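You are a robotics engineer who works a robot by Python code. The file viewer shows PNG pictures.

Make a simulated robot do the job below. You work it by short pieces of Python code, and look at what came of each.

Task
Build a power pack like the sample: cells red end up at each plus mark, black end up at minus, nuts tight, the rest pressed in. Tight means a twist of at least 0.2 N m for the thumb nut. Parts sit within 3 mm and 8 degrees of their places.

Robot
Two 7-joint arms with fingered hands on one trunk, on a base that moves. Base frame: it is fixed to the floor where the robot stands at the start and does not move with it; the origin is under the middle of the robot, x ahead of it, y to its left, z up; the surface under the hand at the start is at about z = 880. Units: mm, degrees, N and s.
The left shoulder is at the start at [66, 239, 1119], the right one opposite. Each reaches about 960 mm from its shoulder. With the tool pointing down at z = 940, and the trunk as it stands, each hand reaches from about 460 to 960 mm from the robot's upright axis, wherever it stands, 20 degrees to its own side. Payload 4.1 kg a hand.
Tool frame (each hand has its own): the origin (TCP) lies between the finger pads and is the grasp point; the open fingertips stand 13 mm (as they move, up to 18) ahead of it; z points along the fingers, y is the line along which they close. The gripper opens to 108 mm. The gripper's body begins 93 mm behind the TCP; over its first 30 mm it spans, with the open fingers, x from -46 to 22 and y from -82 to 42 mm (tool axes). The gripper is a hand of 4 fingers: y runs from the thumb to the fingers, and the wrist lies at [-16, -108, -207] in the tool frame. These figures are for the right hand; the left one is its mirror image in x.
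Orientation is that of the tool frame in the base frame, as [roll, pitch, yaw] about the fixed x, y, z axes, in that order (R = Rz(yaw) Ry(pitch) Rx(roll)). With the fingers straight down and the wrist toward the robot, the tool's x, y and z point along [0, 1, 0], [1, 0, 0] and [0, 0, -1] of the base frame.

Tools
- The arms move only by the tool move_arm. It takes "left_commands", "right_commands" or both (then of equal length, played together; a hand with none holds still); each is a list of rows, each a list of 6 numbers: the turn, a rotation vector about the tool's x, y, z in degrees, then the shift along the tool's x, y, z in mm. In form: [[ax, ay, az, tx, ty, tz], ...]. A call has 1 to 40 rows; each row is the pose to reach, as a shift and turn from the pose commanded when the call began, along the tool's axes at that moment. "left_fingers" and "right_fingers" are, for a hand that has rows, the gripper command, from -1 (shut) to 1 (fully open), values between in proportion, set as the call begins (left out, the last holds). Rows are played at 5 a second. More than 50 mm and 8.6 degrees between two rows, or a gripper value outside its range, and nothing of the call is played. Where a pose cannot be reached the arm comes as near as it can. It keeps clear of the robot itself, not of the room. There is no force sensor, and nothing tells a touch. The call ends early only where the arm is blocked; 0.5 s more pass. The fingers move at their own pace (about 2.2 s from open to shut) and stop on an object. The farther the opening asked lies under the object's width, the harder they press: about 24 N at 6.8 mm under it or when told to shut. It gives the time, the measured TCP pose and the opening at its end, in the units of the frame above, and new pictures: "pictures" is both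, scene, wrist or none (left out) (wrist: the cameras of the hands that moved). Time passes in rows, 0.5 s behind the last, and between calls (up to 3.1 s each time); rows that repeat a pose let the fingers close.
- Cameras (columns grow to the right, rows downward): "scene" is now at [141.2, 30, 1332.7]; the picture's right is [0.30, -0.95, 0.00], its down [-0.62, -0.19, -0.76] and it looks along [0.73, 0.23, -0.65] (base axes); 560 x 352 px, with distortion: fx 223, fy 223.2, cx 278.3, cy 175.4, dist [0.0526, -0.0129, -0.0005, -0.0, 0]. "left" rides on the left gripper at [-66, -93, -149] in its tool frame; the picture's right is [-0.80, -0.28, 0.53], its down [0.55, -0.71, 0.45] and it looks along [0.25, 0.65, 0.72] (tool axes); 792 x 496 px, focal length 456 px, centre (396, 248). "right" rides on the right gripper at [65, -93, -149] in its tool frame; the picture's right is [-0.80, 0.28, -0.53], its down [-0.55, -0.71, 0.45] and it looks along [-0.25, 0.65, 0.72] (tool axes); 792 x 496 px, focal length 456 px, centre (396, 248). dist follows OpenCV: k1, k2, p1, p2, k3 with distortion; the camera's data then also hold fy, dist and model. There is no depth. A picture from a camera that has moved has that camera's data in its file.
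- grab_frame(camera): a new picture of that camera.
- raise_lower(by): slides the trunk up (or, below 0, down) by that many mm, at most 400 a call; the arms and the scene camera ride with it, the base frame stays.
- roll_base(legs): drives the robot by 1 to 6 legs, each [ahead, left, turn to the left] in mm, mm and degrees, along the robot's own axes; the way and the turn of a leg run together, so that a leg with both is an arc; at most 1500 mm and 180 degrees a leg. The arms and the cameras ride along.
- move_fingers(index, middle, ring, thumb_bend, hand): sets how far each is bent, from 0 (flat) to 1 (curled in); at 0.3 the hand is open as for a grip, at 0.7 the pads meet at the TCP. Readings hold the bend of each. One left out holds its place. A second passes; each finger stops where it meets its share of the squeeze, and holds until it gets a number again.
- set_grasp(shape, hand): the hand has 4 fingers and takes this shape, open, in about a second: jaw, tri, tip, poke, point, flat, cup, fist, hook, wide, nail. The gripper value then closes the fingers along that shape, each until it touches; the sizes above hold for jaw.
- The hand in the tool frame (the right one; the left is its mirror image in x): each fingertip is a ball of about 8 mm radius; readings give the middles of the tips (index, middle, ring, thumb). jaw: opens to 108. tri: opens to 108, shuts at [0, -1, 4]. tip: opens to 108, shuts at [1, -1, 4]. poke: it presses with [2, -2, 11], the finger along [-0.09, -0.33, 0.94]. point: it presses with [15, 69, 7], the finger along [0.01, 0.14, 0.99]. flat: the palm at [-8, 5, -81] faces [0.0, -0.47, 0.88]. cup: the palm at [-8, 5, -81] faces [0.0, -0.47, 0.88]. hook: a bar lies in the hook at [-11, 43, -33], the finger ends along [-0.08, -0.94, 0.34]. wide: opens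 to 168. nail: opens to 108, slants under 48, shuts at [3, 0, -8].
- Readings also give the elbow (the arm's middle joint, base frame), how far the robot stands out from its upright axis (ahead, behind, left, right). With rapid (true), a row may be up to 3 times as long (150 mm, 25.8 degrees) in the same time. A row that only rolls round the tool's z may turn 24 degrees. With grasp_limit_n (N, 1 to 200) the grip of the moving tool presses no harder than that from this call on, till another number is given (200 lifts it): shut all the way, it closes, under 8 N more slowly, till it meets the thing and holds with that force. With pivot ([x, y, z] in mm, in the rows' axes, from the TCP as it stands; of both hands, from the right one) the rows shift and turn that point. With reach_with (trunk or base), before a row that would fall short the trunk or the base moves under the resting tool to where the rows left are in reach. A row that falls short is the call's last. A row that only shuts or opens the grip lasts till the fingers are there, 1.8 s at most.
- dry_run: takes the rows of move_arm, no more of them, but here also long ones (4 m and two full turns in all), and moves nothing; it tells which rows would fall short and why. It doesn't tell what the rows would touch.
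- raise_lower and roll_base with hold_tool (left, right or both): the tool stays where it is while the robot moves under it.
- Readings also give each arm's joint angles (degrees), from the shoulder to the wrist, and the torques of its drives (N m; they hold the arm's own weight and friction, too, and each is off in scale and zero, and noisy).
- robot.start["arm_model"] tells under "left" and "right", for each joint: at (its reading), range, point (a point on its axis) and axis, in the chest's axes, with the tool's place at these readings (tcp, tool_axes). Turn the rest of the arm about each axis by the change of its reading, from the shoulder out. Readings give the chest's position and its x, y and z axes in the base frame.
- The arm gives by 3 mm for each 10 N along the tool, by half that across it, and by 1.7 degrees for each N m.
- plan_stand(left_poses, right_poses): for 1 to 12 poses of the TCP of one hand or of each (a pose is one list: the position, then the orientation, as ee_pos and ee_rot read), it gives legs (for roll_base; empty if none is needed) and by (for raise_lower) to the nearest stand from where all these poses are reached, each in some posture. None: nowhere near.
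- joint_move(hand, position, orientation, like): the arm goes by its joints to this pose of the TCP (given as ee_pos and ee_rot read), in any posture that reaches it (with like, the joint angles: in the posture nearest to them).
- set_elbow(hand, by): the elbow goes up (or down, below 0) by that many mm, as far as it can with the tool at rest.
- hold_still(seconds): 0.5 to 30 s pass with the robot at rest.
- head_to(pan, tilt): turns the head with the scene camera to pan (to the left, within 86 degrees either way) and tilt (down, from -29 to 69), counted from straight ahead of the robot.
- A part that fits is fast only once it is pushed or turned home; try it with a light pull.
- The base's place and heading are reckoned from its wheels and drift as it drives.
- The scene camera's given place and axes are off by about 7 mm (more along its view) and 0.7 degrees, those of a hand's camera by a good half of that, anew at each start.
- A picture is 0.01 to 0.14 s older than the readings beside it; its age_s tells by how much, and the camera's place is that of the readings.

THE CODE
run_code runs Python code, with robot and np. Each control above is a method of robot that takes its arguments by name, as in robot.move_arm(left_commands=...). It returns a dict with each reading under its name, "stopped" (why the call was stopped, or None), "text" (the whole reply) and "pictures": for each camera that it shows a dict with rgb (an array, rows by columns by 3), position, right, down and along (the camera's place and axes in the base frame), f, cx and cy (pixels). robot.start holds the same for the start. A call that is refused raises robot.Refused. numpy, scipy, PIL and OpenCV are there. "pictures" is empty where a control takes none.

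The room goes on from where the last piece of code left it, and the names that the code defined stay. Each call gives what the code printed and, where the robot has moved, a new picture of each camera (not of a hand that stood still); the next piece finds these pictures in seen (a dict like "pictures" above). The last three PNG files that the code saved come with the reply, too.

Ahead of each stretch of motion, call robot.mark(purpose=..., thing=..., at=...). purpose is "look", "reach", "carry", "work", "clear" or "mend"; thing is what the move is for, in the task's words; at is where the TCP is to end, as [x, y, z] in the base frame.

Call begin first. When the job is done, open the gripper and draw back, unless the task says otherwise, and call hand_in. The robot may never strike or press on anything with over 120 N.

Request:
begin()

```text
The code runs in /workdir/runs/start0.
t: 0.0
left_ee_pos: [387.4, 553.1, 1203.4]
left_ee_rot: [180.0, 0.1, 90.1]
left_gripper_width: 107.6
left_shape: jaw
left_bend: [0.3, 0.3, 0.3, 0.3]
left_fingertips: [[-9.1, 60.5, 4.1], [10.0, 62.1, 4.0], [28.2, 61.6, -0.9], [6.7, -60.9, 2.1]]
left_joint angles: [-9.3, 89.8, 63.3, 117.2, 99.6, -104.5, 26.5]
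left_joint torques: [6.7, 18.14, 6.89, -1.19, -0.88, 0.91, -0.15]
left_elbow: [68.4, 622.2, 1142.8]
right_ee_pos: [558.2, 68.2, 1147.7]
right_ee_rot: [-179.9, 0.1, 90.0]
right_gripper_width: 107.7
right_shape: jaw
right_bend: [0.3, 0.3, 0.3, 0.3]
right_fingertips: [[9.0, 60.9, 3.7], [-9.9, 62.5, 4.6], [-28.0, 61.9, -0.2], [-7.1, -62.1, 2.4]]
right_joint angles: [107.8, 34.5, -60.6, 91.1, -104.9, 99.6, -103.1]
right_joint torques: [22.04, 8.15, 9.8, -2.12, 0.06, -0.19, 0.08]
right_elbow: [442.6, -272.8, 1296.2]
trunk travel left (down, up): [-625.0, 315.0]
robot x, y, heading: [2.8, -1.8, 0.1]
stands out: [640.0, 289.0, 694.0, 341.0]
chest position: [3.2, 2.0, 1117.8]
chest axes: [[1.0, 0.0, -0.0031], [0.0, 1.0, -0.0022], [0.0031, 0.0022, 1.0]]
head pan, tilt: [17.3, 40.1]
at 0 s; pictures: scene, right, left
```

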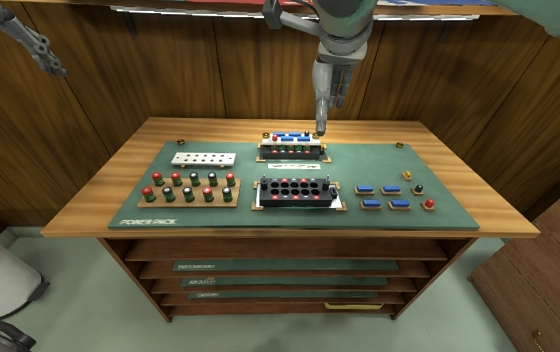

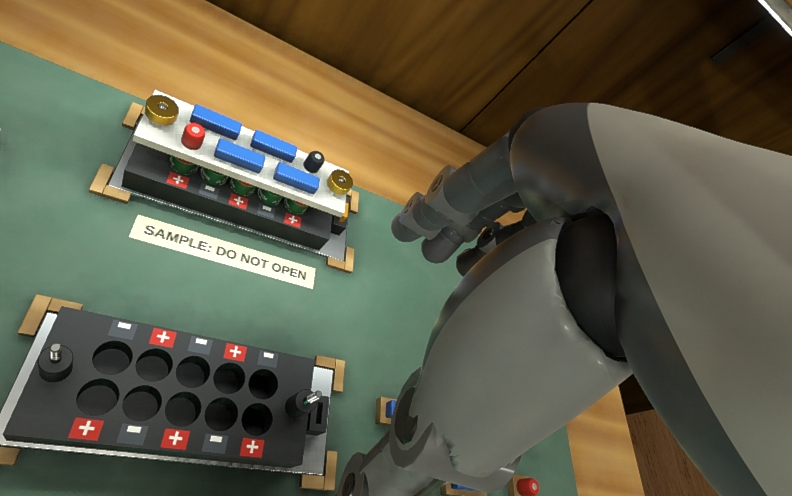

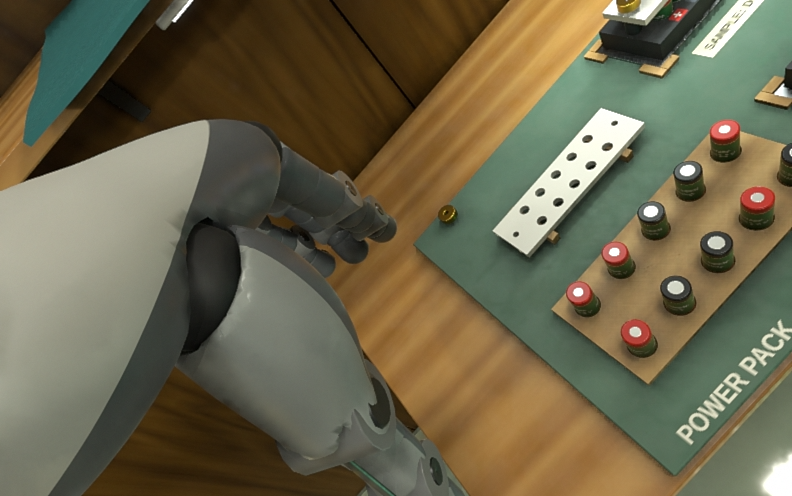

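```python
import cv2, json
from PIL import Image
S=robot.start
print(S.keys())
for k,v in S['pictures'].items():
    print(k,{a:(b if a!='rgb' else b.shape) for a,b in v.items()})
print(S['arm_model'])
def save(img,name,box=None,s=1):
    im=img if box is None else img[box[1]:box[3],box[0]:box[2]]
    im=cv2.resize(im,None,fx=s,fy=s,interpolation=cv2.INTER_CUBIC)
    Image.fromarray(im).save(name)
P0=S['pictures']
save(P0['scene']['rgb'],'a.png',(110,110,460,240),4)
save(P0['right']['rgb'],'b.png',(80,70,380,300),4)
save(P0['right']['rgb'],'c.png',(0,280,400,496),3.5)
```

```text
dict_keys(['stopped', 'text', 't', 'left_ee_pos', 'left_ee_rot', 'left_gripper_width', 'left_shape', 'left_bend', 'left_fingertips', 'left_joint angles', 'left_joint torques', 'left_elbow', 'right_ee_pos', 'right_ee_rot', 'right_gripper_width', 'right_shape', 'right_bend', 'right_fingertips', 'right_joint angles', 'right_joint torques', 'right_elbow', 'trunk travel left (down, up)', 'robot x, y, heading', 'stands out', 'chest position', 'chest axes', 'head pan, tilt', 'pictures', 'arm_model'])
scene {'position': array([ 141.2,   30. , 1332.7]), 'right': array([ 0.2966, -0.955 ,  0.0012]), 'down': array([-0.618 , -0.1929, -0.7621]), 'along': array([ 0.7281,  0.2253, -0.6474]), 'f': 223.0, 'cx': 278.3, 'cy': 175.4, 'fy': 223.2, 'dist': array([ 0.0526, -0.0129, -0.0005, -0.    ,  0.    ]), 'model': 'radial', 'age_s': 0.055, 'rgb': (352, 560, 3)}
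right {'position': array([ 464.8,  136.2, 1294.8]), 'right': array([ 0.2823, -0.7978,  0.5327]), 'down': array([-0.7066, -0.5485, -0.447 ]), 'along': array([ 0.6488, -0.2503, -0.7186]), 'f': 455.7, 'cx': 396.0, 'cy': 248.0, 'age_s': 0.048, 'rgb': (496, 792, 3)}
left {'position': array([ 293.6,  488.8, 1351.5]), 'right': array([-0.2837, -0.7977, -0.5322]), 'down': array([-0.7057,  0.5494, -0.4474]), 'along': array([ 0.6493,  0.2487, -0.7187]), 'f': 455.7, 'cx': 396.0, 'cy': 248.0, 'age_s': 0.055, 'rgb': (496, 792, 3)}
{'left': {'at': [-9.34, 89.84, 63.29, 117.23, 99.61, -104.53, 26.49], 'range': [[-66.0, 170.0], [-23.0, 147.0], [-147.0, 147.0], [2.0, 144.0], [-164.0, 164.0], [-115.0, 115.0], [-172.0, 172.0]], 'point': [[66.6, 163.1, 0.9], [63.0, 236.7, 1.3], [57.5, 351.4, 1.7], [62.8, 619.9, 28.2], [126.6, 602.4, 116.4], [270.3, 563.1, 296.5], [303.6, 563.3, 252.7]], 'axis': [[0.0009, -0.9547, -0.2977], [0.9872, 0.0483, -0.1519], [0.0484, -0.9988, -0.0031], [0.8136, 0.0412, -0.58], [-0.5374, 0.4344, -0.7229], [-0.3549, -0.894, -0.2734], [-0.6058, -0.0028, 0.7956]], 'slides': [False, False, False, False, False, False, False], 'tcp': [379.6, 547.7, 90.0], 'tool_axes': [[0.0, 1.0, 0.0036], [1.0, 0.0, 0.005], [0.005, 0.0036, -1.0]]}, 'right': {'at': [107.76, 34.45, -60.59, 91.14, -104.9, 99.57, -103.14], 'range': [[-66.0, 170.0], [-23.0, 147.0], [-147.0, 147.0], [2.0, 144.0], [-164.0, 164.0], [-115.0, 115.0], [-172.0, 172.0]], 'point': [[66.6, -168.2, 0.1], [87.2, -233.4, 27.2], [191.5, -256.2, 69.5], [438.0, -279.2, 177.0], [474.9, -183.5, 217.4], [441.8, 46.8, 239.9], [475.1, 46.9, 196.2]], 'axis': [[-0.0009, -0.956, 0.2934], [0.3078, -0.2794, -0.9095], [0.9083, -0.1983, 0.3683], [-0.4072, -0.2179, 0.887], [0.0774, 0.9594, 0.2713], [-0.7748, 0.2292, -0.5892], [0.6059, 0.0027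, -0.7956]], 'slides': [False, False, False, False, False, False, False], 'tcp': [551.0, 63.7, 33.6], 'tool_axes': [[-0.0001, 1.0, 0.0034], [1.0, 0.0001, 0.0051], [0.0051, 0.0034, -1.0]]}}
at 0 s; pictures: a.png, b.png, c.png
```

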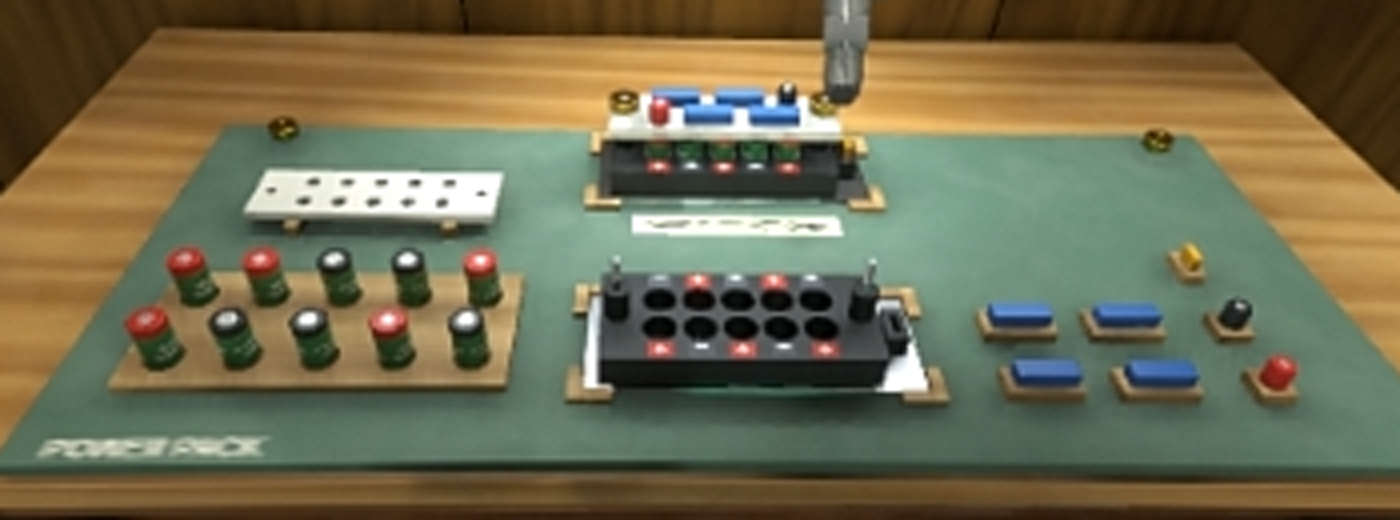

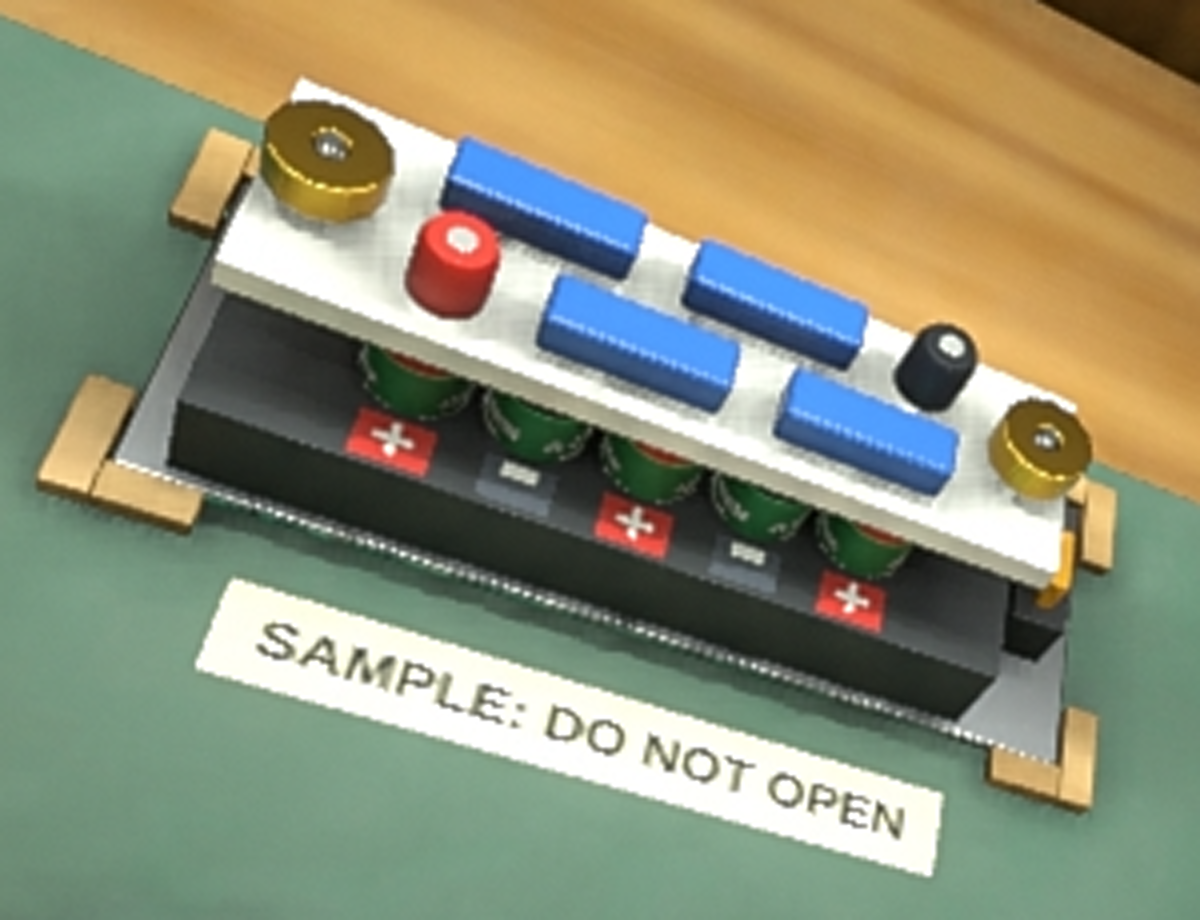

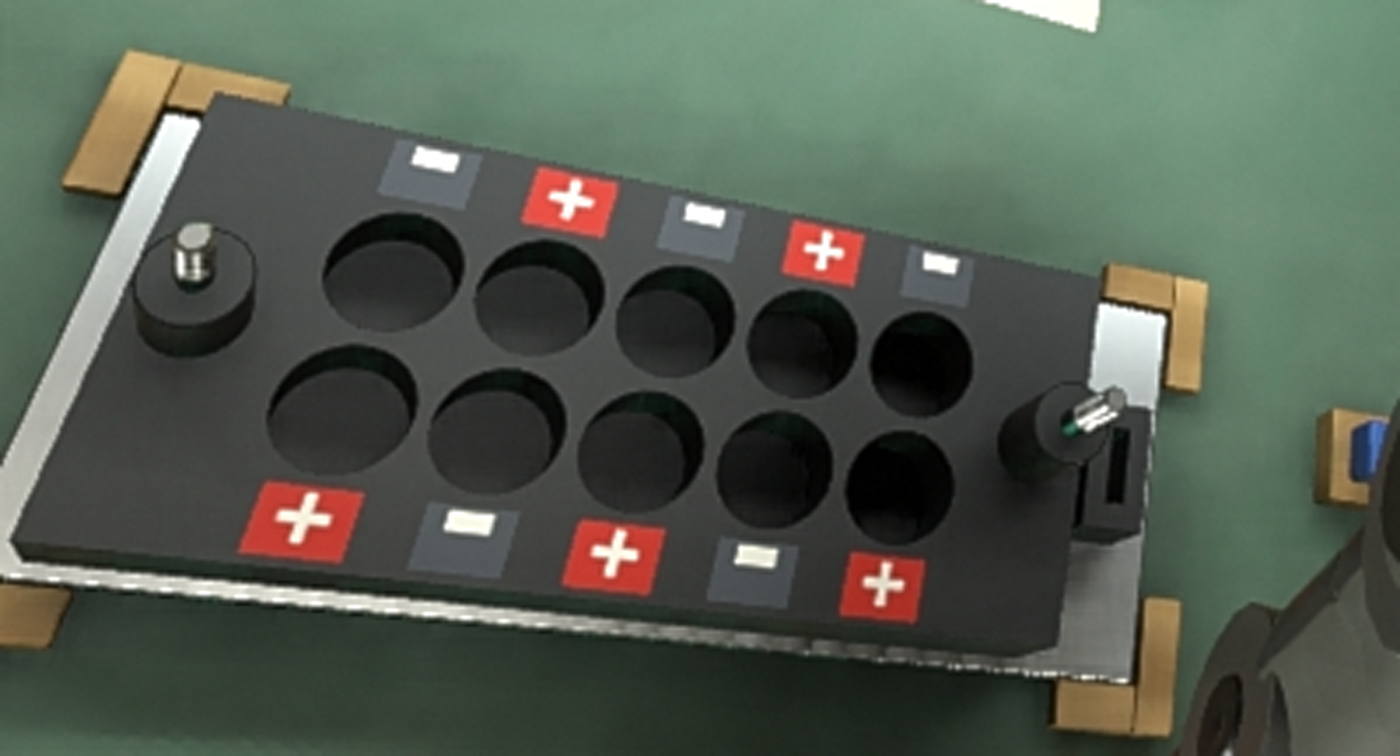

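```python
save(P0['left']['rgb'],'a.png',(420,80,792,400),3.5)
save(P0['scene']['rgb'],'b.png',(330,130,450,220),10)
save(P0['right']['rgb'],'c.png',(260,130,380,280),7)
```

```text
at 0 s; pictures: a.png, b.png, c.png
```

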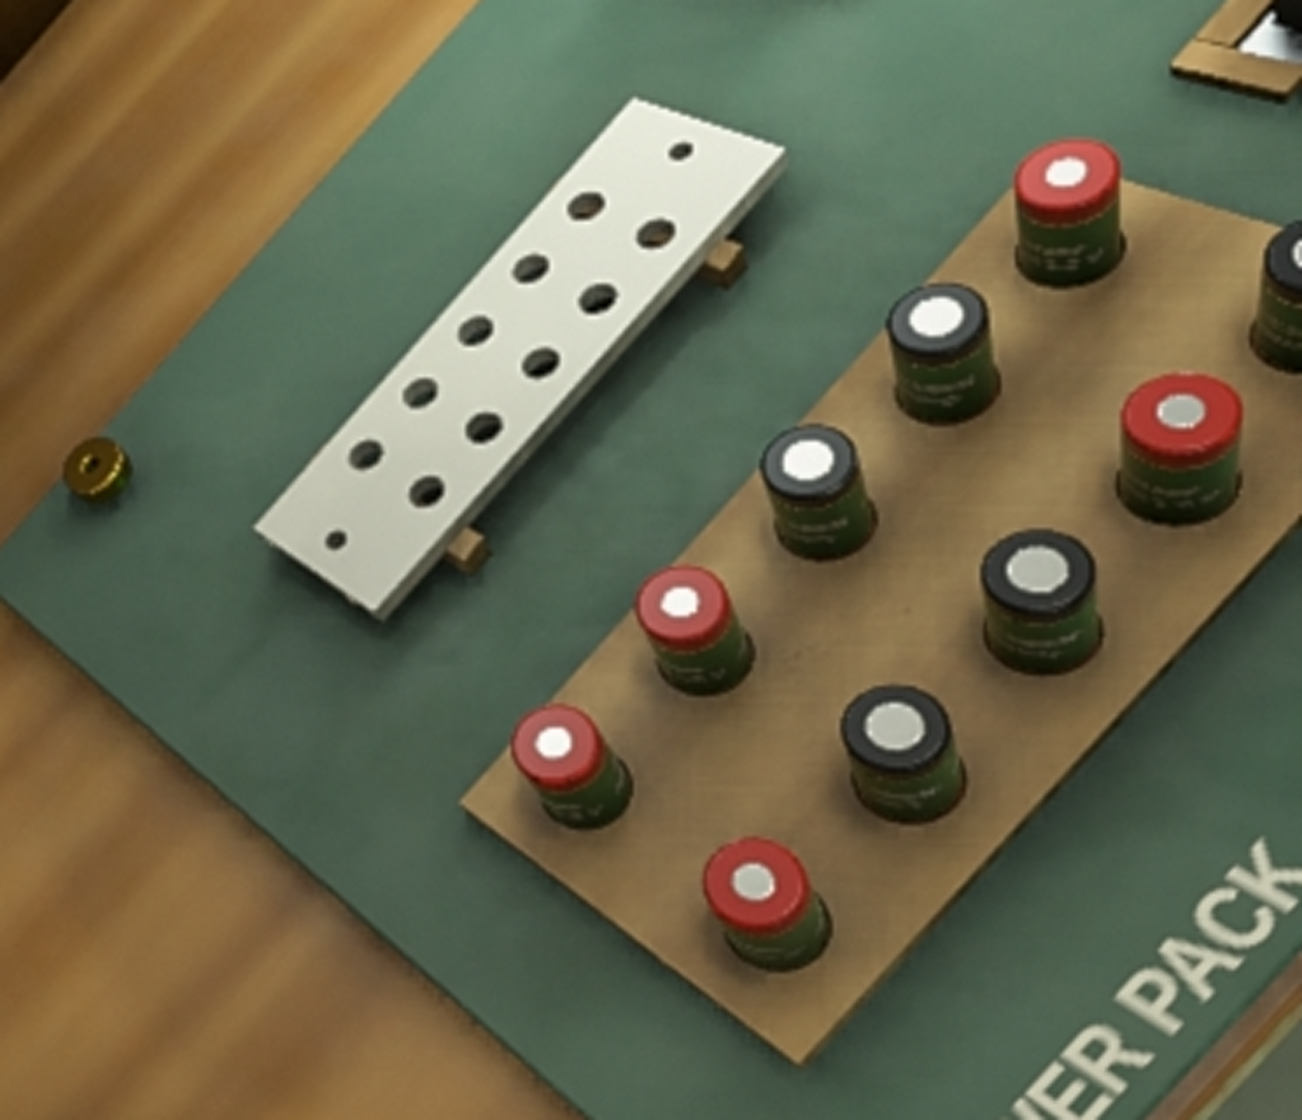

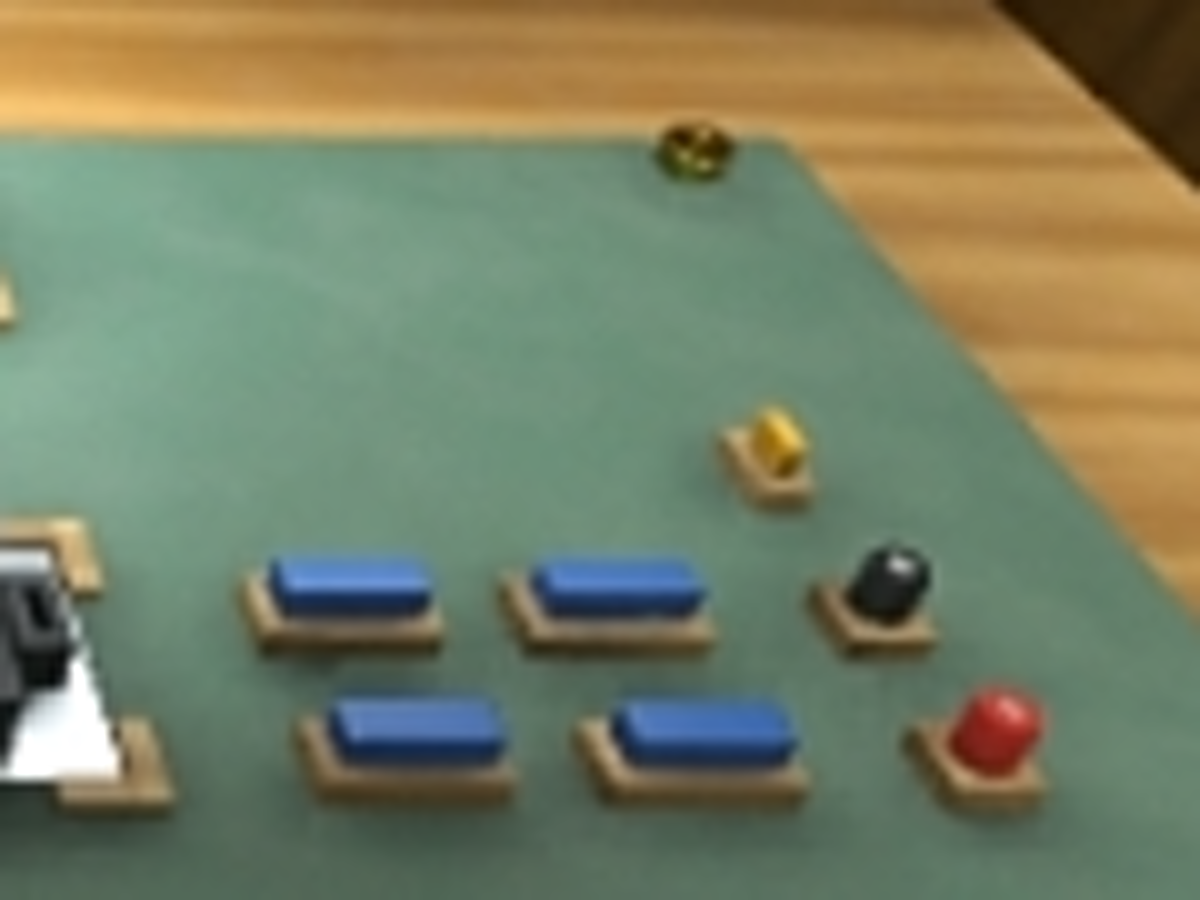

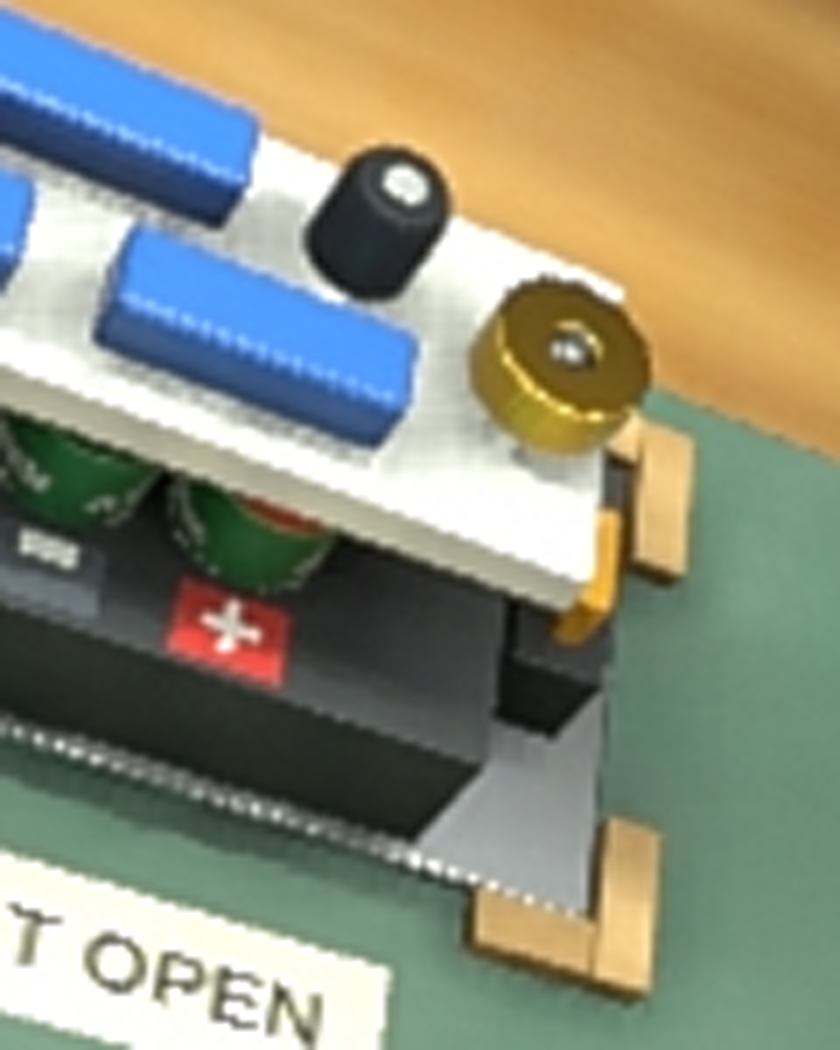

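```python
from scipy.spatial.transform import Rotation as Rot
from scipy.optimize import least_squares
np.set_printoptions(precision=2,suppress=True,linewidth=160)
def camR(c):
    M=np.array([c['right'],c['down'],c['along']],float).T
    U,_,Vt=np.linalg.svd(M); return U@Vt
def Kd(c):
    K=np.array([[c['f'],0,c['cx']],[0,c.get('fy',c['f']),c['cy']],[0,0,1.]])
    return K,np.array(c.get('dist',np.zeros(5)),float)
def ray(c,u,v):
    K,d=Kd(c)
    n=cv2.undistortPoints(np.array([[[u,v]]],float),K,d)[0,0]
    r=camR(c)@np.array([n[0],n[1],1.]); return np.array(c['position'],float),r/np.linalg.norm(r)
def proj(c,P):
    P=np.atleast_2d(np.array(P,float)); K,d=Kd(c)
    Q=(P-np.array(c['position']))@camR(c)
    return cv2.projectPoints(Q,np.zeros(3),np.zeros(3),K,d)[0][:,0,:]
def onz(c,u,v,z):
    o,r=ray(c,u,v); return o+r*(z-o[2])/r[2]
def tri(*obs):
    A=np.zeros((3,3));b=np.zeros(3);rs=[]
    for c,u,v in obs:
        o,r=ray(c,u,v);M=np.eye(3)-np.outer(r,r);A+=M;b+=M@o;rs.append((o,M))
    p=np.linalg.solve(A,b)
    return p,np.array([np.linalg.norm(M@(p-o)) for o,M in rs])
def un(box,s,x,y): return (box[0]+(x+0.5)/s-0.5, box[1]+(y+0.5)/s-0.5)
sc,rc,lc=P0['scene'],P0['right'],P0['left']
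Sb=lambda x,y:(sc,*un((110,110),4,x,y))
Rb=lambda x,y:(rc,*un((80,70),4,x,y))
Rc=lambda x,y:(rc,*un((0,280),3.5,x,y))
Lb=lambda x,y:(lc,*un((420,80),3.5,x,y))
for n,o in dict(plusN1=(Sb(661,349),Rc(303,519)),plusN3=(Sb(742,349),Rc(615,555)),plusN5=(Sb(824,349),Rc(882,585)),
  plusF2=(Sb(698,283),Rc(571,200)),plusF4=(Sb(774,283),Rc(822,251)),studL=(Sb(616,260),Rc(196,237)),studR=(Sb(873,262),Rc(1113,401)),
  snutL=(Sb(624,97),Rb(330,146)),sred=(Sb(659,102),Rb(461,239)),sblack=(Sb(788,86),Rb(952,345)),
  cF1=(Sb(186,258),Lb(553,742)),cF2=(Sb(260,258),Lb(680,602)),cF3=(Sb(334,258),Lb(807,461)),cF4=(Sb(407,258),Lb(936,316)),cF5=(Sb(480,259),Lb(1065,172)),
  cN1=(Sb(146,317),Lb(753,882)),cN2=(Sb(228,318),Lb(894,726)),cN3=(Sb(308,319),Lb(1037,569)),cN4=(Sb(388,319),Lb(1181,411)),
  lidL=(Sb(270,190),Lb(336,540)),lidR=(Sb(481,193),Lb(681,151)),nutL=(Sb(283,125),Lb(91,464))).items():
    print(n,*tri(*o))
```

```text
plusN1 [517.78 157.1  923.54] [1.47 1.47]
plusN3 [534.22 106.56 922.89] [0.08 0.08]
plusN5 [550.7   55.87 922.67] [1.13 1.13]
plusF2 [593.82 153.56 916.02] [0.64 0.64]
plusF4 [610.81 101.87 915.41] [0.26 0.26]
studL [541.48 194.84 969.21] [2.04 2.04]
studR [593.43  37.14 965.44] [0.8 0.8]
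snutL [749.19 263.92 960.15] [1.75 1.75]
sred [746.21 232.09 962.47] [1.25 1.25]
sblack [810.59 136.29 958.99] [1.25 1.25]
cF1 [490.25 482.08 940.68] [1.01 1.01]
cF2 [505.34 435.4  940.99] [1.62 1.62]
cF3 [520.98 388.82 940.74] [2.1 2.1]
cF4 [536.4  341.88 941.16] [2.96 2.96]
cF5 [552.27 294.99 940.32] [3.78 3.78]
cN1 [433.3  463.13 942.97] [0.72 0.72]
cN2 [449.13 416.43 941.69] [1.5 1.5]
cN3 [464.46 369.61 941.12] [2.43 2.43]
cN4 [480.18 322.65 940.68] [2.93 2.93]
lidL [595.82 500.53 921.23] [1.43 1.43]
lidR [648.67 345.96 918.6 ] [3.9 3.9]
nutL [690.31 559.06 913.36] [1.06 1.06]
at 0 s; pictures: none, as the robot has not moved
```

```python
TH=np.radians(18.2)
U=np.array([np.sin(TH),-np.cos(TH),0]);V=np.array([np.cos(TH),np.sin(TH),0]);Z=np.array([0,0,1.])
O=np.array([565.,116.,0])
def W(u,v,z): return O+U*u+V*v+Z*z
def T(p): p=np.array(p,float)-O; return np.stack([p@U,p@V,p@Z],-1)
def ortho(c,u0,u1,v0,v1,z,s=5):
    us=u0+(np.arange(int((u1-u0)*s))+.5)/s; vs=v1-(np.arange(int((v1-v0)*s))+.5)/s
    uu,vv=np.meshgrid(us,vs)
    P=O+uu[...,None]*U+vv[...,None]*V+z*Z
    K,d=Kd(c);Q=(P.reshape(-1,3)-np.array(c['position']))@camR(c)
    x=Q[:,0]/Q[:,2];y=Q[:,1]/Q[:,2];r2=x*x+y*y
    k=1+d[0]*r2+d[1]*r2*r2
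    xd=x*k+2*d[2]*x*y+d[3]*(r2+2*x*x);yd=y*k+d[2]*(r2+2*y*y)+2*d[3]*x*y
    mx=(K[0,0]*xd+K[0,2]).reshape(uu.shape).astype(np.float32);my=(K[1,1]*yd+K[1,2]).reshape(uu.shape).astype(np.float32)
    return cv2.remap(c['rgb'],mx,my,cv2.INTER_CUBIC)
def grid(im,u0,u1,v0,v1,s,step=20,gam=1):
    im=(255*(im/255.)**gam).astype(np.uint8).copy()
    for u in range(int(np.ceil(u0/step))*step,int(u1)+1,step):
        x=int((u-u0)*s);cv2.line(im,(x,0),(x,10),(255,255,0),1);cv2.putText(im,str(u),(x+2,22),0,0.4,(255,255,0),1)
        for v in range(int(np.ceil(v0/step))*step,int(v1)+1,step):
            cv2.circle(im,(x,int((v1-v)*s)),1,(255,255,0),-1)
    for v in range(int(np.ceil(v0/step))*step,int(v1)+1,step):
        y=int((v1-v)*s);cv2.line(im,(0,y),(10,y),(255,255,0),1);cv2.putText(im,str(v),(12,y+4),0,0.4,(255,255,0),1)
    return im
def showo(c,name,u0,u1,v0,v1,z,s=5,step=20,gam=1):
    im=grid(ortho(c,u0,u1,v0,v1,z,s),u0,u1,v0,v1,s,step,gam);Image.fromarray(im).save(name);return im
showo(rc,'a.png',-130,140,-70,70,918,5,10,0.7)
showo(lc,'b.png',-410,-130,-50,190,941,5,10)
showo(rc,'c.png',-130,140,170,300,960,5,10)
for c,k in((rc,'right'),(lc,'left')):
    R=Rot.from_euler('xyz',S[k+'_ee_rot'],degrees=True).as_matrix()
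    print(proj(c,np.array(S[k+'_ee_pos'])+np.array(S[k+'_fingertips'])@R.T))
    print(R.T@(c['position']-np.array(S[k+'_ee_pos'])),(R.T@camR(c)).T.round(4).tolist())
```

```text
[[416.88 229.22]
 [446.19 248.84]
 [479.35 265.02]
 [362.31 515.14]]
[  67.74  -93.66 -147.06] [[-0.7987, 0.2814, -0.5318], [-0.5477, -0.7059, 0.4492], [-0.249, 0.6501, 0.7179]]
[[381.95 226.72]
 [351.03 245.87]
 [317.51 262.15]
 [439.63 505.22]]
[ -64.39  -93.91 -147.99] [[-0.7963, -0.285, 0.5336], [0.5514, -0.7047, 0.4464], [0.2488, 0.6497, 0.7183]]
at 0 s; pictures: a.png, b.png, c.png
```

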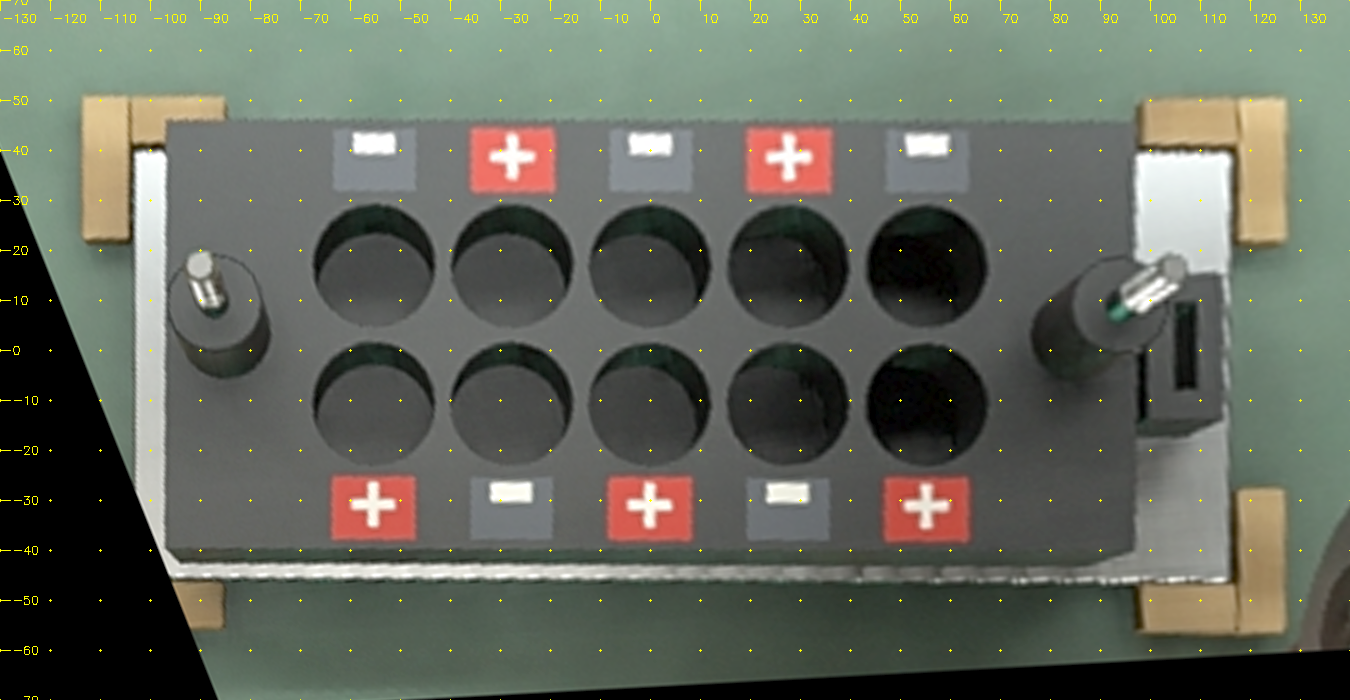

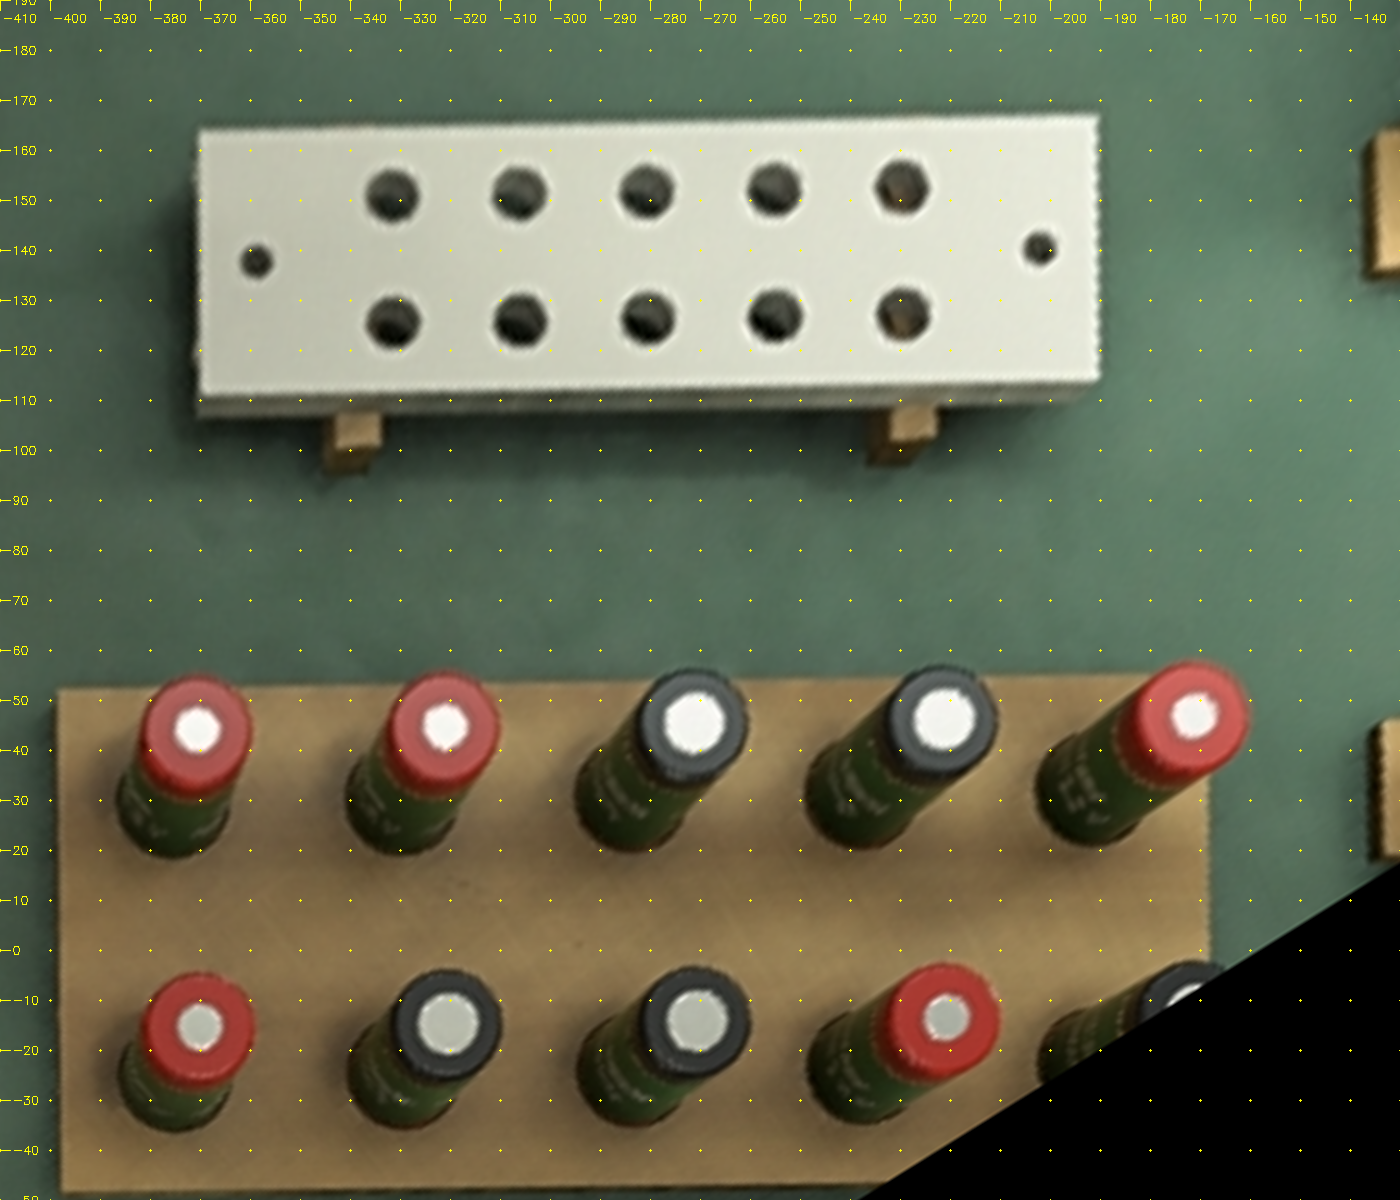

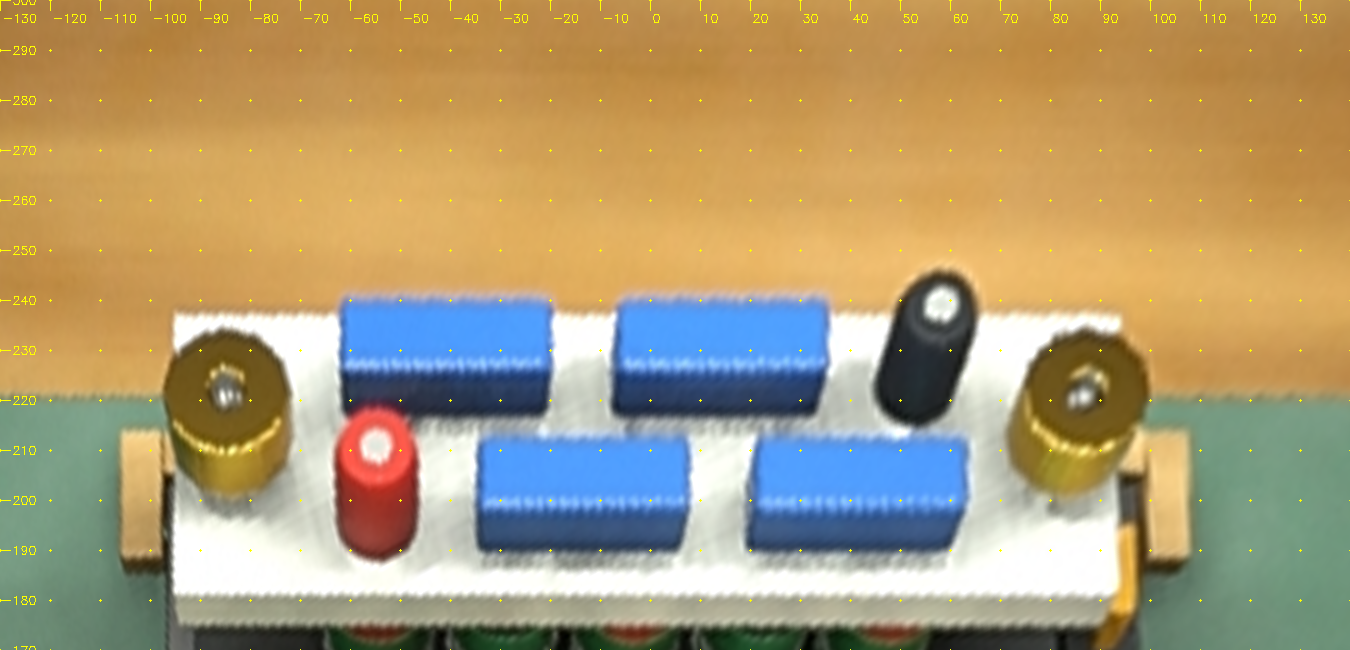

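```python
from scipy.spatial.transform import Slerp
ST=dict(S); LOG=[]
def Rm(e): return Rot.from_euler('xyz',e,degrees=True).as_matrix()
def pose(h,r=None):
    r=r or ST; return np.array(r[h+'_ee_pos'],float),Rm(r[h+'_ee_rot'])
def RY(a):  # fingers down; a = turn (deg, to the left) of tool y from the table's v axis
    return Rm([180,0,90+np.degrees(TH)+a])
def relrow(p0,R0,p,R):
    return list(Rot.from_matrix(R0.T@R).as_rotvec(degrees=True))+list(R0.T@(p-p0))
def tips(h,r=None):
    r=r or ST;p,R=pose(h,r);return p+np.array(r[h+'_fingertips'])@R.T
def path(p0,R0,wps,vmax=40,wmax=7.5,n=None,blend=25,ease=True):
    """rounded polyline through wps [(p,R)], sampled into rows"""
    P=[p0]+[np.array(w[0],float) for w in wps];RR=[R0]+[w[1] for w in wps]
    rv=[np.zeros(3)]
    for i in range(1,len(RR)): rv.append(rv[-1]+Rot.from_matrix(RR[i]@RR[i-1].T).as_rotvec(degrees=True))
    c=[0]
    for i in range(1,len(P)):
        c.append(c[-1]+max(np.linalg.norm(P[i]-P[i-1])/vmax,np.linalg.norm(rv[i]-rv[i-1])/wmax,1e-3))
    c=np.array(c);sl=Slerp(c,Rot.from_matrix(np.array(RR)));P=np.array(P)
    def at(s):
        f=lambda s:np.array([np.interp(s,c,P[:,k]) for k in range(3)])
        p=f(s)
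        for i in range(1,len(c)-1):
            b0=min(0.5*(c[i]-c[i-1]),blend*(c[i]-c[i-1])/max(np.linalg.norm(P[i]-P[i-1]),1e-6))
            b1=min(0.5*(c[i+1]-c[i]),blend*(c[i+1]-c[i])/max(np.linalg.norm(P[i+1]-P[i]),1e-6))
            if c[i]-b0<s<c[i]+b1:
                t=(s-c[i]+b0)/(b0+b1);p=(1-t)**2*f(c[i]-b0)+2*t*(1-t)*P[i]+t*t*f(c[i]+b1)
        return p,sl(min(max(s,0),c[-1])).as_matrix()
    if n is None: n=int(np.ceil(c[-1]+(1.5 if ease and c[-1]>1 else 0)))
    n=max(n,1)
    w=np.ones(n)
    if ease and n>=3:
        w[0]=.55;w[-1]=.35
        if n>=4: w[-2]=.75
    s=np.cumsum(w)/w.sum()*c[-1]
    return [at(x) for x in s]
def dry(h,wps,start=None):
    p0,R0=pose(h)
    r=robot.dry_run(**{h+'_commands':[relrow(p0,R0,np.array(p),R) for p,R in wps]})
    return r['text']
for nm,pts in dict(matFL=(Sb(222,127),Lb(-12,572)),trayNL=(Sb(109,384),Lb(803,1058)),label=(Sb(631,233),Rb(196,668)),label2=(Sb(843,235),Rb(933,875))).items(): print(nm,*tri(*pts),T(tri(*pts)[0]))
for nm,xy in dict(l1=(1020,312),l2=(1127,313),l3=(1047,368),l4=(1162,369),blk=(1238,305),red=(1279,365),fuse=(1190,250),nutR=(1158,137)).items(): print(nm,T(onz(*Sb(*xy),918)))
print(dry('left',[(W(-172,46,1010),RY(0)),(W(-172,46,940),RY(0)),(W(-172,46,1010),RY(0)),(W(-54,17,1000),RY(0)),(W(-54,17,945),RY(0)),(W(54,17,945),RY(0)),(W(54,-10,945),RY(-45)),(W(-54,-10,945),RY(-45)),(W(-370,-15,940),RY(-45)),(W(-370,-15,940),RY(0)),(W(-370,45,940),RY(0)),(W(-281,135,915),RY(0)),(W(-380,256,910),RY(0))]))
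print(dry('right',[(W(240,30,1030),RY(40)),(W(160,0,920),RY(0)),(W(290,-20,920),RY(0)),(W(350,260,910),RY(0)),(W(83,0,965),RY(0)),(W(-54,-10,965),RY(0))]))
```

```text
matFL [678.63 613.57 908.33] [1.68 1.68] [-437.19  263.35  908.33]
trayNL [401.83 476.52 911.07] [1.11 1.11] [-393.45  -42.41  911.07]
label [663.16 227.95 890.78] [0.05 0.05] [-75.69 128.22 890.78]
label2 [719.2   65.02 885.73] [2.31 2.31] [ 96.59 130.56 885.73]
l1 [188.47   4.52 918.  ]
l2 [258.46   2.67 918.  ]
l3 [189.32 -46.3  918.  ]
l4 [259.56 -47.79 918.  ]
blk [334.24   9.5  918.  ]
red [332.14 -45.02 918.  ]
fuse [329.05  67.45 918.  ]
nutR [369.91 217.1  918.  ]
left hand would fall short: row 4, 5, 6, 7, 8 (row 4: joint 1, 2 at its end (1 is at the shoulder); short by 23.0 mm and 0.0 degrees; another posture of the arm reaches the last pose; with reach_with the robot looks for a place from which the rows are in reach)
left fingertips at the last pose, as now bent (base frame): [[748.0, 566.0, 907.0], [744.0, 584.0, 907.0], [738.0, 602.0, 911.0], [628.0, 543.0, 909.0]]
right hand would fall short: row 1, 2, 4, 5 (row 1: joint 7 at its end (1 is at the shoulder); short by 49.0 mm and 12.0 degrees; another posture of the arm reaches the last pose; with reach_with the robot looks for a place from which the rows are in reach)
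right fingertips at the last pose, as now bent (base frame): [[593.0, 192.0, 962.0], [600.0, 174.0, 962.0], [605.0, 157.0, 966.0], [482.0, 138.0, 964.0]]
at 0 s; pictures: scene
```

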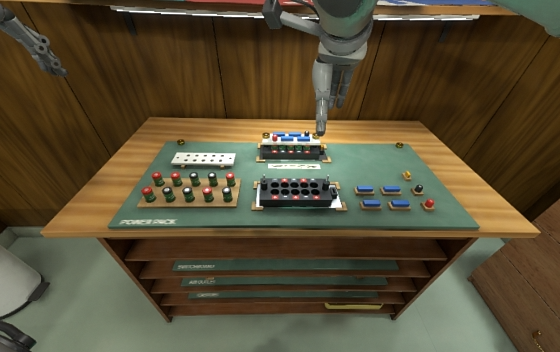

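```python
AM=S['arm_model']
def fk(h,q,full=False):
    m=AM[h];R=np.eye(3);t=np.zeros(3);pts=[];axs=[]
    for i in range(7):
        a=np.array(m['axis'][i]);a=a/np.linalg.norm(a);p=np.array(m['point'][i])
        pts.append(R@p+t);axs.append(R@a)
        th=np.radians(q[i]-m['at'][i]);Kx=np.array([[0,-a[2],a[1]],[a[2],0,-a[0]],[-a[1],a[0],0]])
        Ri=np.eye(3)+np.sin(th)*Kx+(1-np.cos(th))*Kx@Kx
        t=R@(p-Ri@p)+t;R=R@Ri
    Rt=R@np.array(m['tool_axes']).T;pt=R@np.array(m['tcp'])+t
    return (pt,Rt,np.array(pts),np.array(axs)) if full else (pt,Rt)
def ik(h,p,R,q0,it=60,center=0.0):
    rg=np.array(AM[h]['range']);q=np.array(q0,float);mid=rg.mean(1);hw=(rg[:,1]-rg[:,0])/2
    for k in range(it):
        pt,Rt,pts,axs=fk(h,q,True)
        e=np.r_[(p-pt)/200,Rot.from_matrix(R@Rt.T).as_rotvec()]
        J=np.vstack([np.cross(axs,pt-pts).T/200,axs.T])
        Jp=J.T@np.linalg.inv(J@J.T+1e-4*np.eye(6))
        dq=Jp@e
        if center and k<it-8:
            x=(q-mid)/hw;g=-x**7*center
            dq+=(np.eye(7)-Jp@J)@g
        m=np.abs(dq).max()
        if m>0.3:dq*=0.3/m
        q=np.clip(q+np.degrees(dq),rg[:,0],rg[:,1])
        if not center and np.linalg.norm(e)<1e-4:break
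    pt,Rt=fk(h,q);err=np.linalg.norm(np.r_[(p-pt),200*Rot.from_matrix(R@Rt.T).as_rotvec()])
    return q,err,np.minimum(q-rg[:,0],rg[:,1]-q).min()
def chest(p,R,bx=0,by=0,hd=0,dz=0):
    Rb_=Rot.from_euler('z',hd,degrees=True).as_matrix()
    return Rb_.T@(np.array(p)-np.array([bx+5,by+3,1115+dz])),Rb_.T@R
rng=np.random.default_rng(0)
def sols(h,p,R,n=25,**kw):
    rg=np.array(AM[h]['range']);out=[]
    pc,Rc_=chest(p,R,**kw)
    for i in range(n):
        q,e,m=ik(h,pc,Rc_,rng.uniform(rg[:,0],rg[:,1]),it=70,center=0.4)
        if e<1 and not any(np.abs(q-o[0]).max()<25 for o in out): out.append((q,m,fk(h,q,True)[2][3]))
    return sorted(out,key=lambda o:-o[1])
for dz in (0,120,240):
  for h,p,R in (('left',W(54,17,945),RY(0)),('left',W(-370,-15,940),RY(-45)),('right',W(0,0,965),RY(0))):
    print(dz,h,T(p))
    for q,m,el in sols(h,p,R,dz=dz)[:4]: print('   ',q.round(),round(m),el.round())
```

```text
0 left [ 54.  17. 945.]
    [ 107.   46.  -97.  105. -108.   76.  -76.] 39 [423. 345. 173.]
    [100.  48. -97. 126.  61. -84. 122.] 18 [428. 373. 133.]
0 left [-370.  -15.  940.]
    [ 23. 125. -57. 120. -28.  20. 123.] 22 [ 54. 565. 200.]
    [ 113.   22.  122.  114.  -80.  -93. -136.] 22 [441. 242. 178.]
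    [  7. 131. -48. 125.   4.  14.  93.] 16 [ 73. 539. 238.]
    [-37.  92.  33. 110. -74.  51. 159.] 13 [ 22. 617.  36.]
0 right [  0.   0. 965.]
    [ 113.   30.  -94.   95. -104.   60. -101.] 49 [ 438. -242.  183.]
    [ 96.  31. -83. 117.  57. -79.  94.] 27 [ 465. -278.   80.]
120 left [ 54.  17. 945.]
    [  98.   39. -102.  103. -120.   73.  -67.] 41 [453. 325.  99.]
    [ 81.  42. -95. 122.  44. -88. 122.] 22 [443. 377.   4.]
    [  28.  -11.  -22.  107.  -27. -108.   37.] 7 [ 262.  134. -318.]
    [  28.   -9.   -5.  117.  155.  110. -162.] 5 [ 268.  159. -321.]
120 left [-370.  -15.  940.]
    [  1. 111. -44. 115. -39.  10. 125.] 29 [ 89. 602. 117.]
    [-37. 109.  -3. 111. -47.  13. 132.] 29 [ 83. 605. 107.]
    [-17. 114. -29. 127.  28.  -3.  60.] 17 [ 96. 594. 138.]
    [  94.   16.  125.  112.  -62. -100. -138.] 15 [472. 245.  38.]
120 right [  0.   0. 965.]
    [ 100.   24.  -95.   95. -120.   60.  -93.] 44 [ 466. -230.   93.]
    [ 86.  26. -93. 114.  42. -74.  99.] 30 [ 470. -271.    5.]
    [ 131.    6. -133.   93. -103.   23.  -70.] 14 [376. -73. 227.]
240 left [ 54.  17. 945.]
    [  88.   31. -107.   96. -131.   68.  -61.] 33 [467. 297.  19.]
    [ 61.  35. -89. 110.  26. -89. 115.] 26 [ 412.  374. -134.]
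    [ 21.  -1. -33. 100. -20. -95.  52.] 20 [ 226.  205. -349.]
    [  18.   -6.   -9.  108.  159.   93. -154.] 5 [ 211.  184. -353.]
240 left [-370.  -15.  940.]
    [ -12.   40.   23.  102. -114.   74.  140.] 32 [  19.  490. -284.]
    [-15.  82. -21. 122.  53. -29.  14.] 22 [ 42. 614. -66.]
    [-18.  58.   1. 123.  59. -55.  -6.] 21 [   0.  561. -195.]
    [  82.   92. -131.  106. -138.   -3. -132.] 16 [207. 589.  91.]
240 right [  0.   0. 965.]
    [ 67.  20. -91. 104.  26. -74.  92.] 40 [ 441. -272. -133.]
    [  93.   16. -104.   89. -130.   54.  -84.] 34 [ 471. -197.   24.]
    [ 41.   8. -62.  99.   9. -87.  59.] 28 [ 337. -235. -281.]
at 0 s; pictures: none, as the robot has not moved
```

```python
import time
def track(h,q,wps,center=0.4,**kw):
    out=[];p0,R0=fk(h,q)
    for p,R in wps:
        pc,Rc_=chest(p,R,**kw);mm=999;ee=0
        for pp,RR in path(p0,R0,[(pc,Rc_)],vmax=70,wmax=15,ease=False):
            q,e,m=ik(h,pp,RR,q,it=13,center=center);mm=min(mm,m);ee=max(ee,e)
        pt,Rt,pts,axs=fk(h,q,True);sv=np.linalg.svd(np.vstack([np.cross(axs,pt-pts).T/200,axs.T]))[1][-1]
        out.append((q.copy(),ee,mm,sv,pts[3]));p0,R0=pc,Rc_
    return out
LW=[(W(-172,46,1010),RY(0)),(W(-172,46,940),RY(0)),(W(-54,17,1000),RY(0)),(W(54,17,945),RY(0)),(W(54,-10,945),RY(-45)),(W(-54,-10,945),RY(-45)),(W(-370,-15,940),RY(0)),(W(-370,45,1000),RY(0)),(W(-281,135,915),RY(0)),(W(0,3,980),RY(0)),(W(-380,250,910),RY(0)),(W(-83,3,965),RY(0))]
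t0=time.time()
for kw in (dict(dz=0),dict(dz=100),dict(dz=200),dict(dz=300)):
    print(kw)
    for seed in ([-9.3,89.8,63.3,117.2,99.6,-104.5,26.5],[90,40,-100,100,-120,70,-70],[70,40,-90,115,35,-88,118],[21,-1,-33,100,-20,-95,52],[-12,40,23,102,-114,74,140]):
        q,e,m=ik('left',*chest(*LW[0],**kw),seed,it=80,center=0.4)
        o=track('left',q,LW,**kw)
        print('  ',q.round(),[int(x[2]) if x[1]<2 else -1 for x in o],round(min(x[3] for x in o),2))
print(time.time()-t0)
```

```text
{'dz': 0}
   [-43. 139.  43. 133.  68. -56. 103.] [8, 4, -1, -1, -1, -1, -1, 4, 7, -1, -1, -1] 0.11
   [ 100.   85.  -87.  119. -106.   74. -103.] [25, 23, 24, 32, 32, 23, 13, 21, 30, 28, 20, 21] 0.29
   [ 88.  86. -82. 140.  63. -80.  97.] [3, 3, 3, 11, 12, 3, -1, 1, 9, 7, 9, 1] 0.3
   [ 81.  85. -72. 140.  63. -84.  95.] [4, 3, 3, 11, 12, 3, -1, 1, 9, 7, 9, 1] 0.3
   [  48.   19.   19.  135. -164.  115.  172.] [-1, -1, -1, -1, -1, -1, -1, -1, -1, -1, -1, -1] 0.5
{'dz': 100}
   [-56. 144.  36. 133.  46. -50. 120.] [2, -1, -1, -1, -1, -1, -1, 8, -1, -1, -1, -1] 0.11
   [  88.   80.  -87.  121. -119.   70.  -94.] [22, 23, 23, 31, 33, 24, 13, 20, 30, 27, 24, 20] 0.22
   [ 70.  81. -80. 140.  45. -79. 101.] [4, 7, 6, 13, 16, 7, -1, 4, 12, 10, 11, 4] 0.28
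   [ 59.  78. -67. 139.  45. -85.  97.] [4, 7, 6, 13, 16, 7, -1, 4, 12, 10, 11, 4] 0.28
   [  30.   12.   21.  133. -164.  115.  172.] [-1, -1, -1, -1, -1, 2, -1, -1, -1, -1, -1, -1] 0.54
{'dz': 200}
   [ 45.  71. -67. 134.  29. -82.  97.] [10, 16, 13, 20, 24, 16, 9, 12, 19, 17, 19, 12] 0.27
   [  75.   74.  -87.  120. -133.   68.  -86.] [24, 22, 26, 31, 26, 26, 17, 23, 29, 23, 27, 24] 0.15
   [ 53.  74. -78. 134.  30. -78. 102.] [10, 16, 13, 20, 24, 16, 9, 12, 19, 17, 19, 12] 0.27
   [ 24.  52. -36. 132.  23. -97.  74.] [11, 18, 12, 14, 24, 15, 9, 12, 19, 16, 19, 12] 0.27
   [  17.    6.   20.  129. -164.  108.  172.] [-1, -1, -1, -1, -1, 1, 3, 2, -1, -1, -1, -1] 0.52
{'dz': 300}
   [ 27.  59. -58. 123.  15. -80.  89.] [20, 30, 22, 23, 33, 28, 22, 24, 30, 20, 28, 25] 0.26
   [  65.   67.  -88.  114. -145.   65.  -81.] [19, 11, 15, 22, 16, 15, 8, 16, 19, 12, 18, 14] 0.1
   [ 39.  65. -74. 124.  17. -75. 100.] [20, 29, 24, 25, 34, 28, 22, 24, 30, 21, 29, 25] 0.26
   [  9.  24. -20. 119.  -0. -91.  45.] [24, 33, 20, 23, 30, 28, 21, 23, 31, 19, 25, 24] 0.36
   [   7.    0.   20.  122. -164.   90.  172.] [-1, -1, -1, -1, -1, 1, 2, 0, -1, -1, -1, -1] 0.41
5.171790361404419
at 0 s; pictures: none, as the robot has not moved
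```

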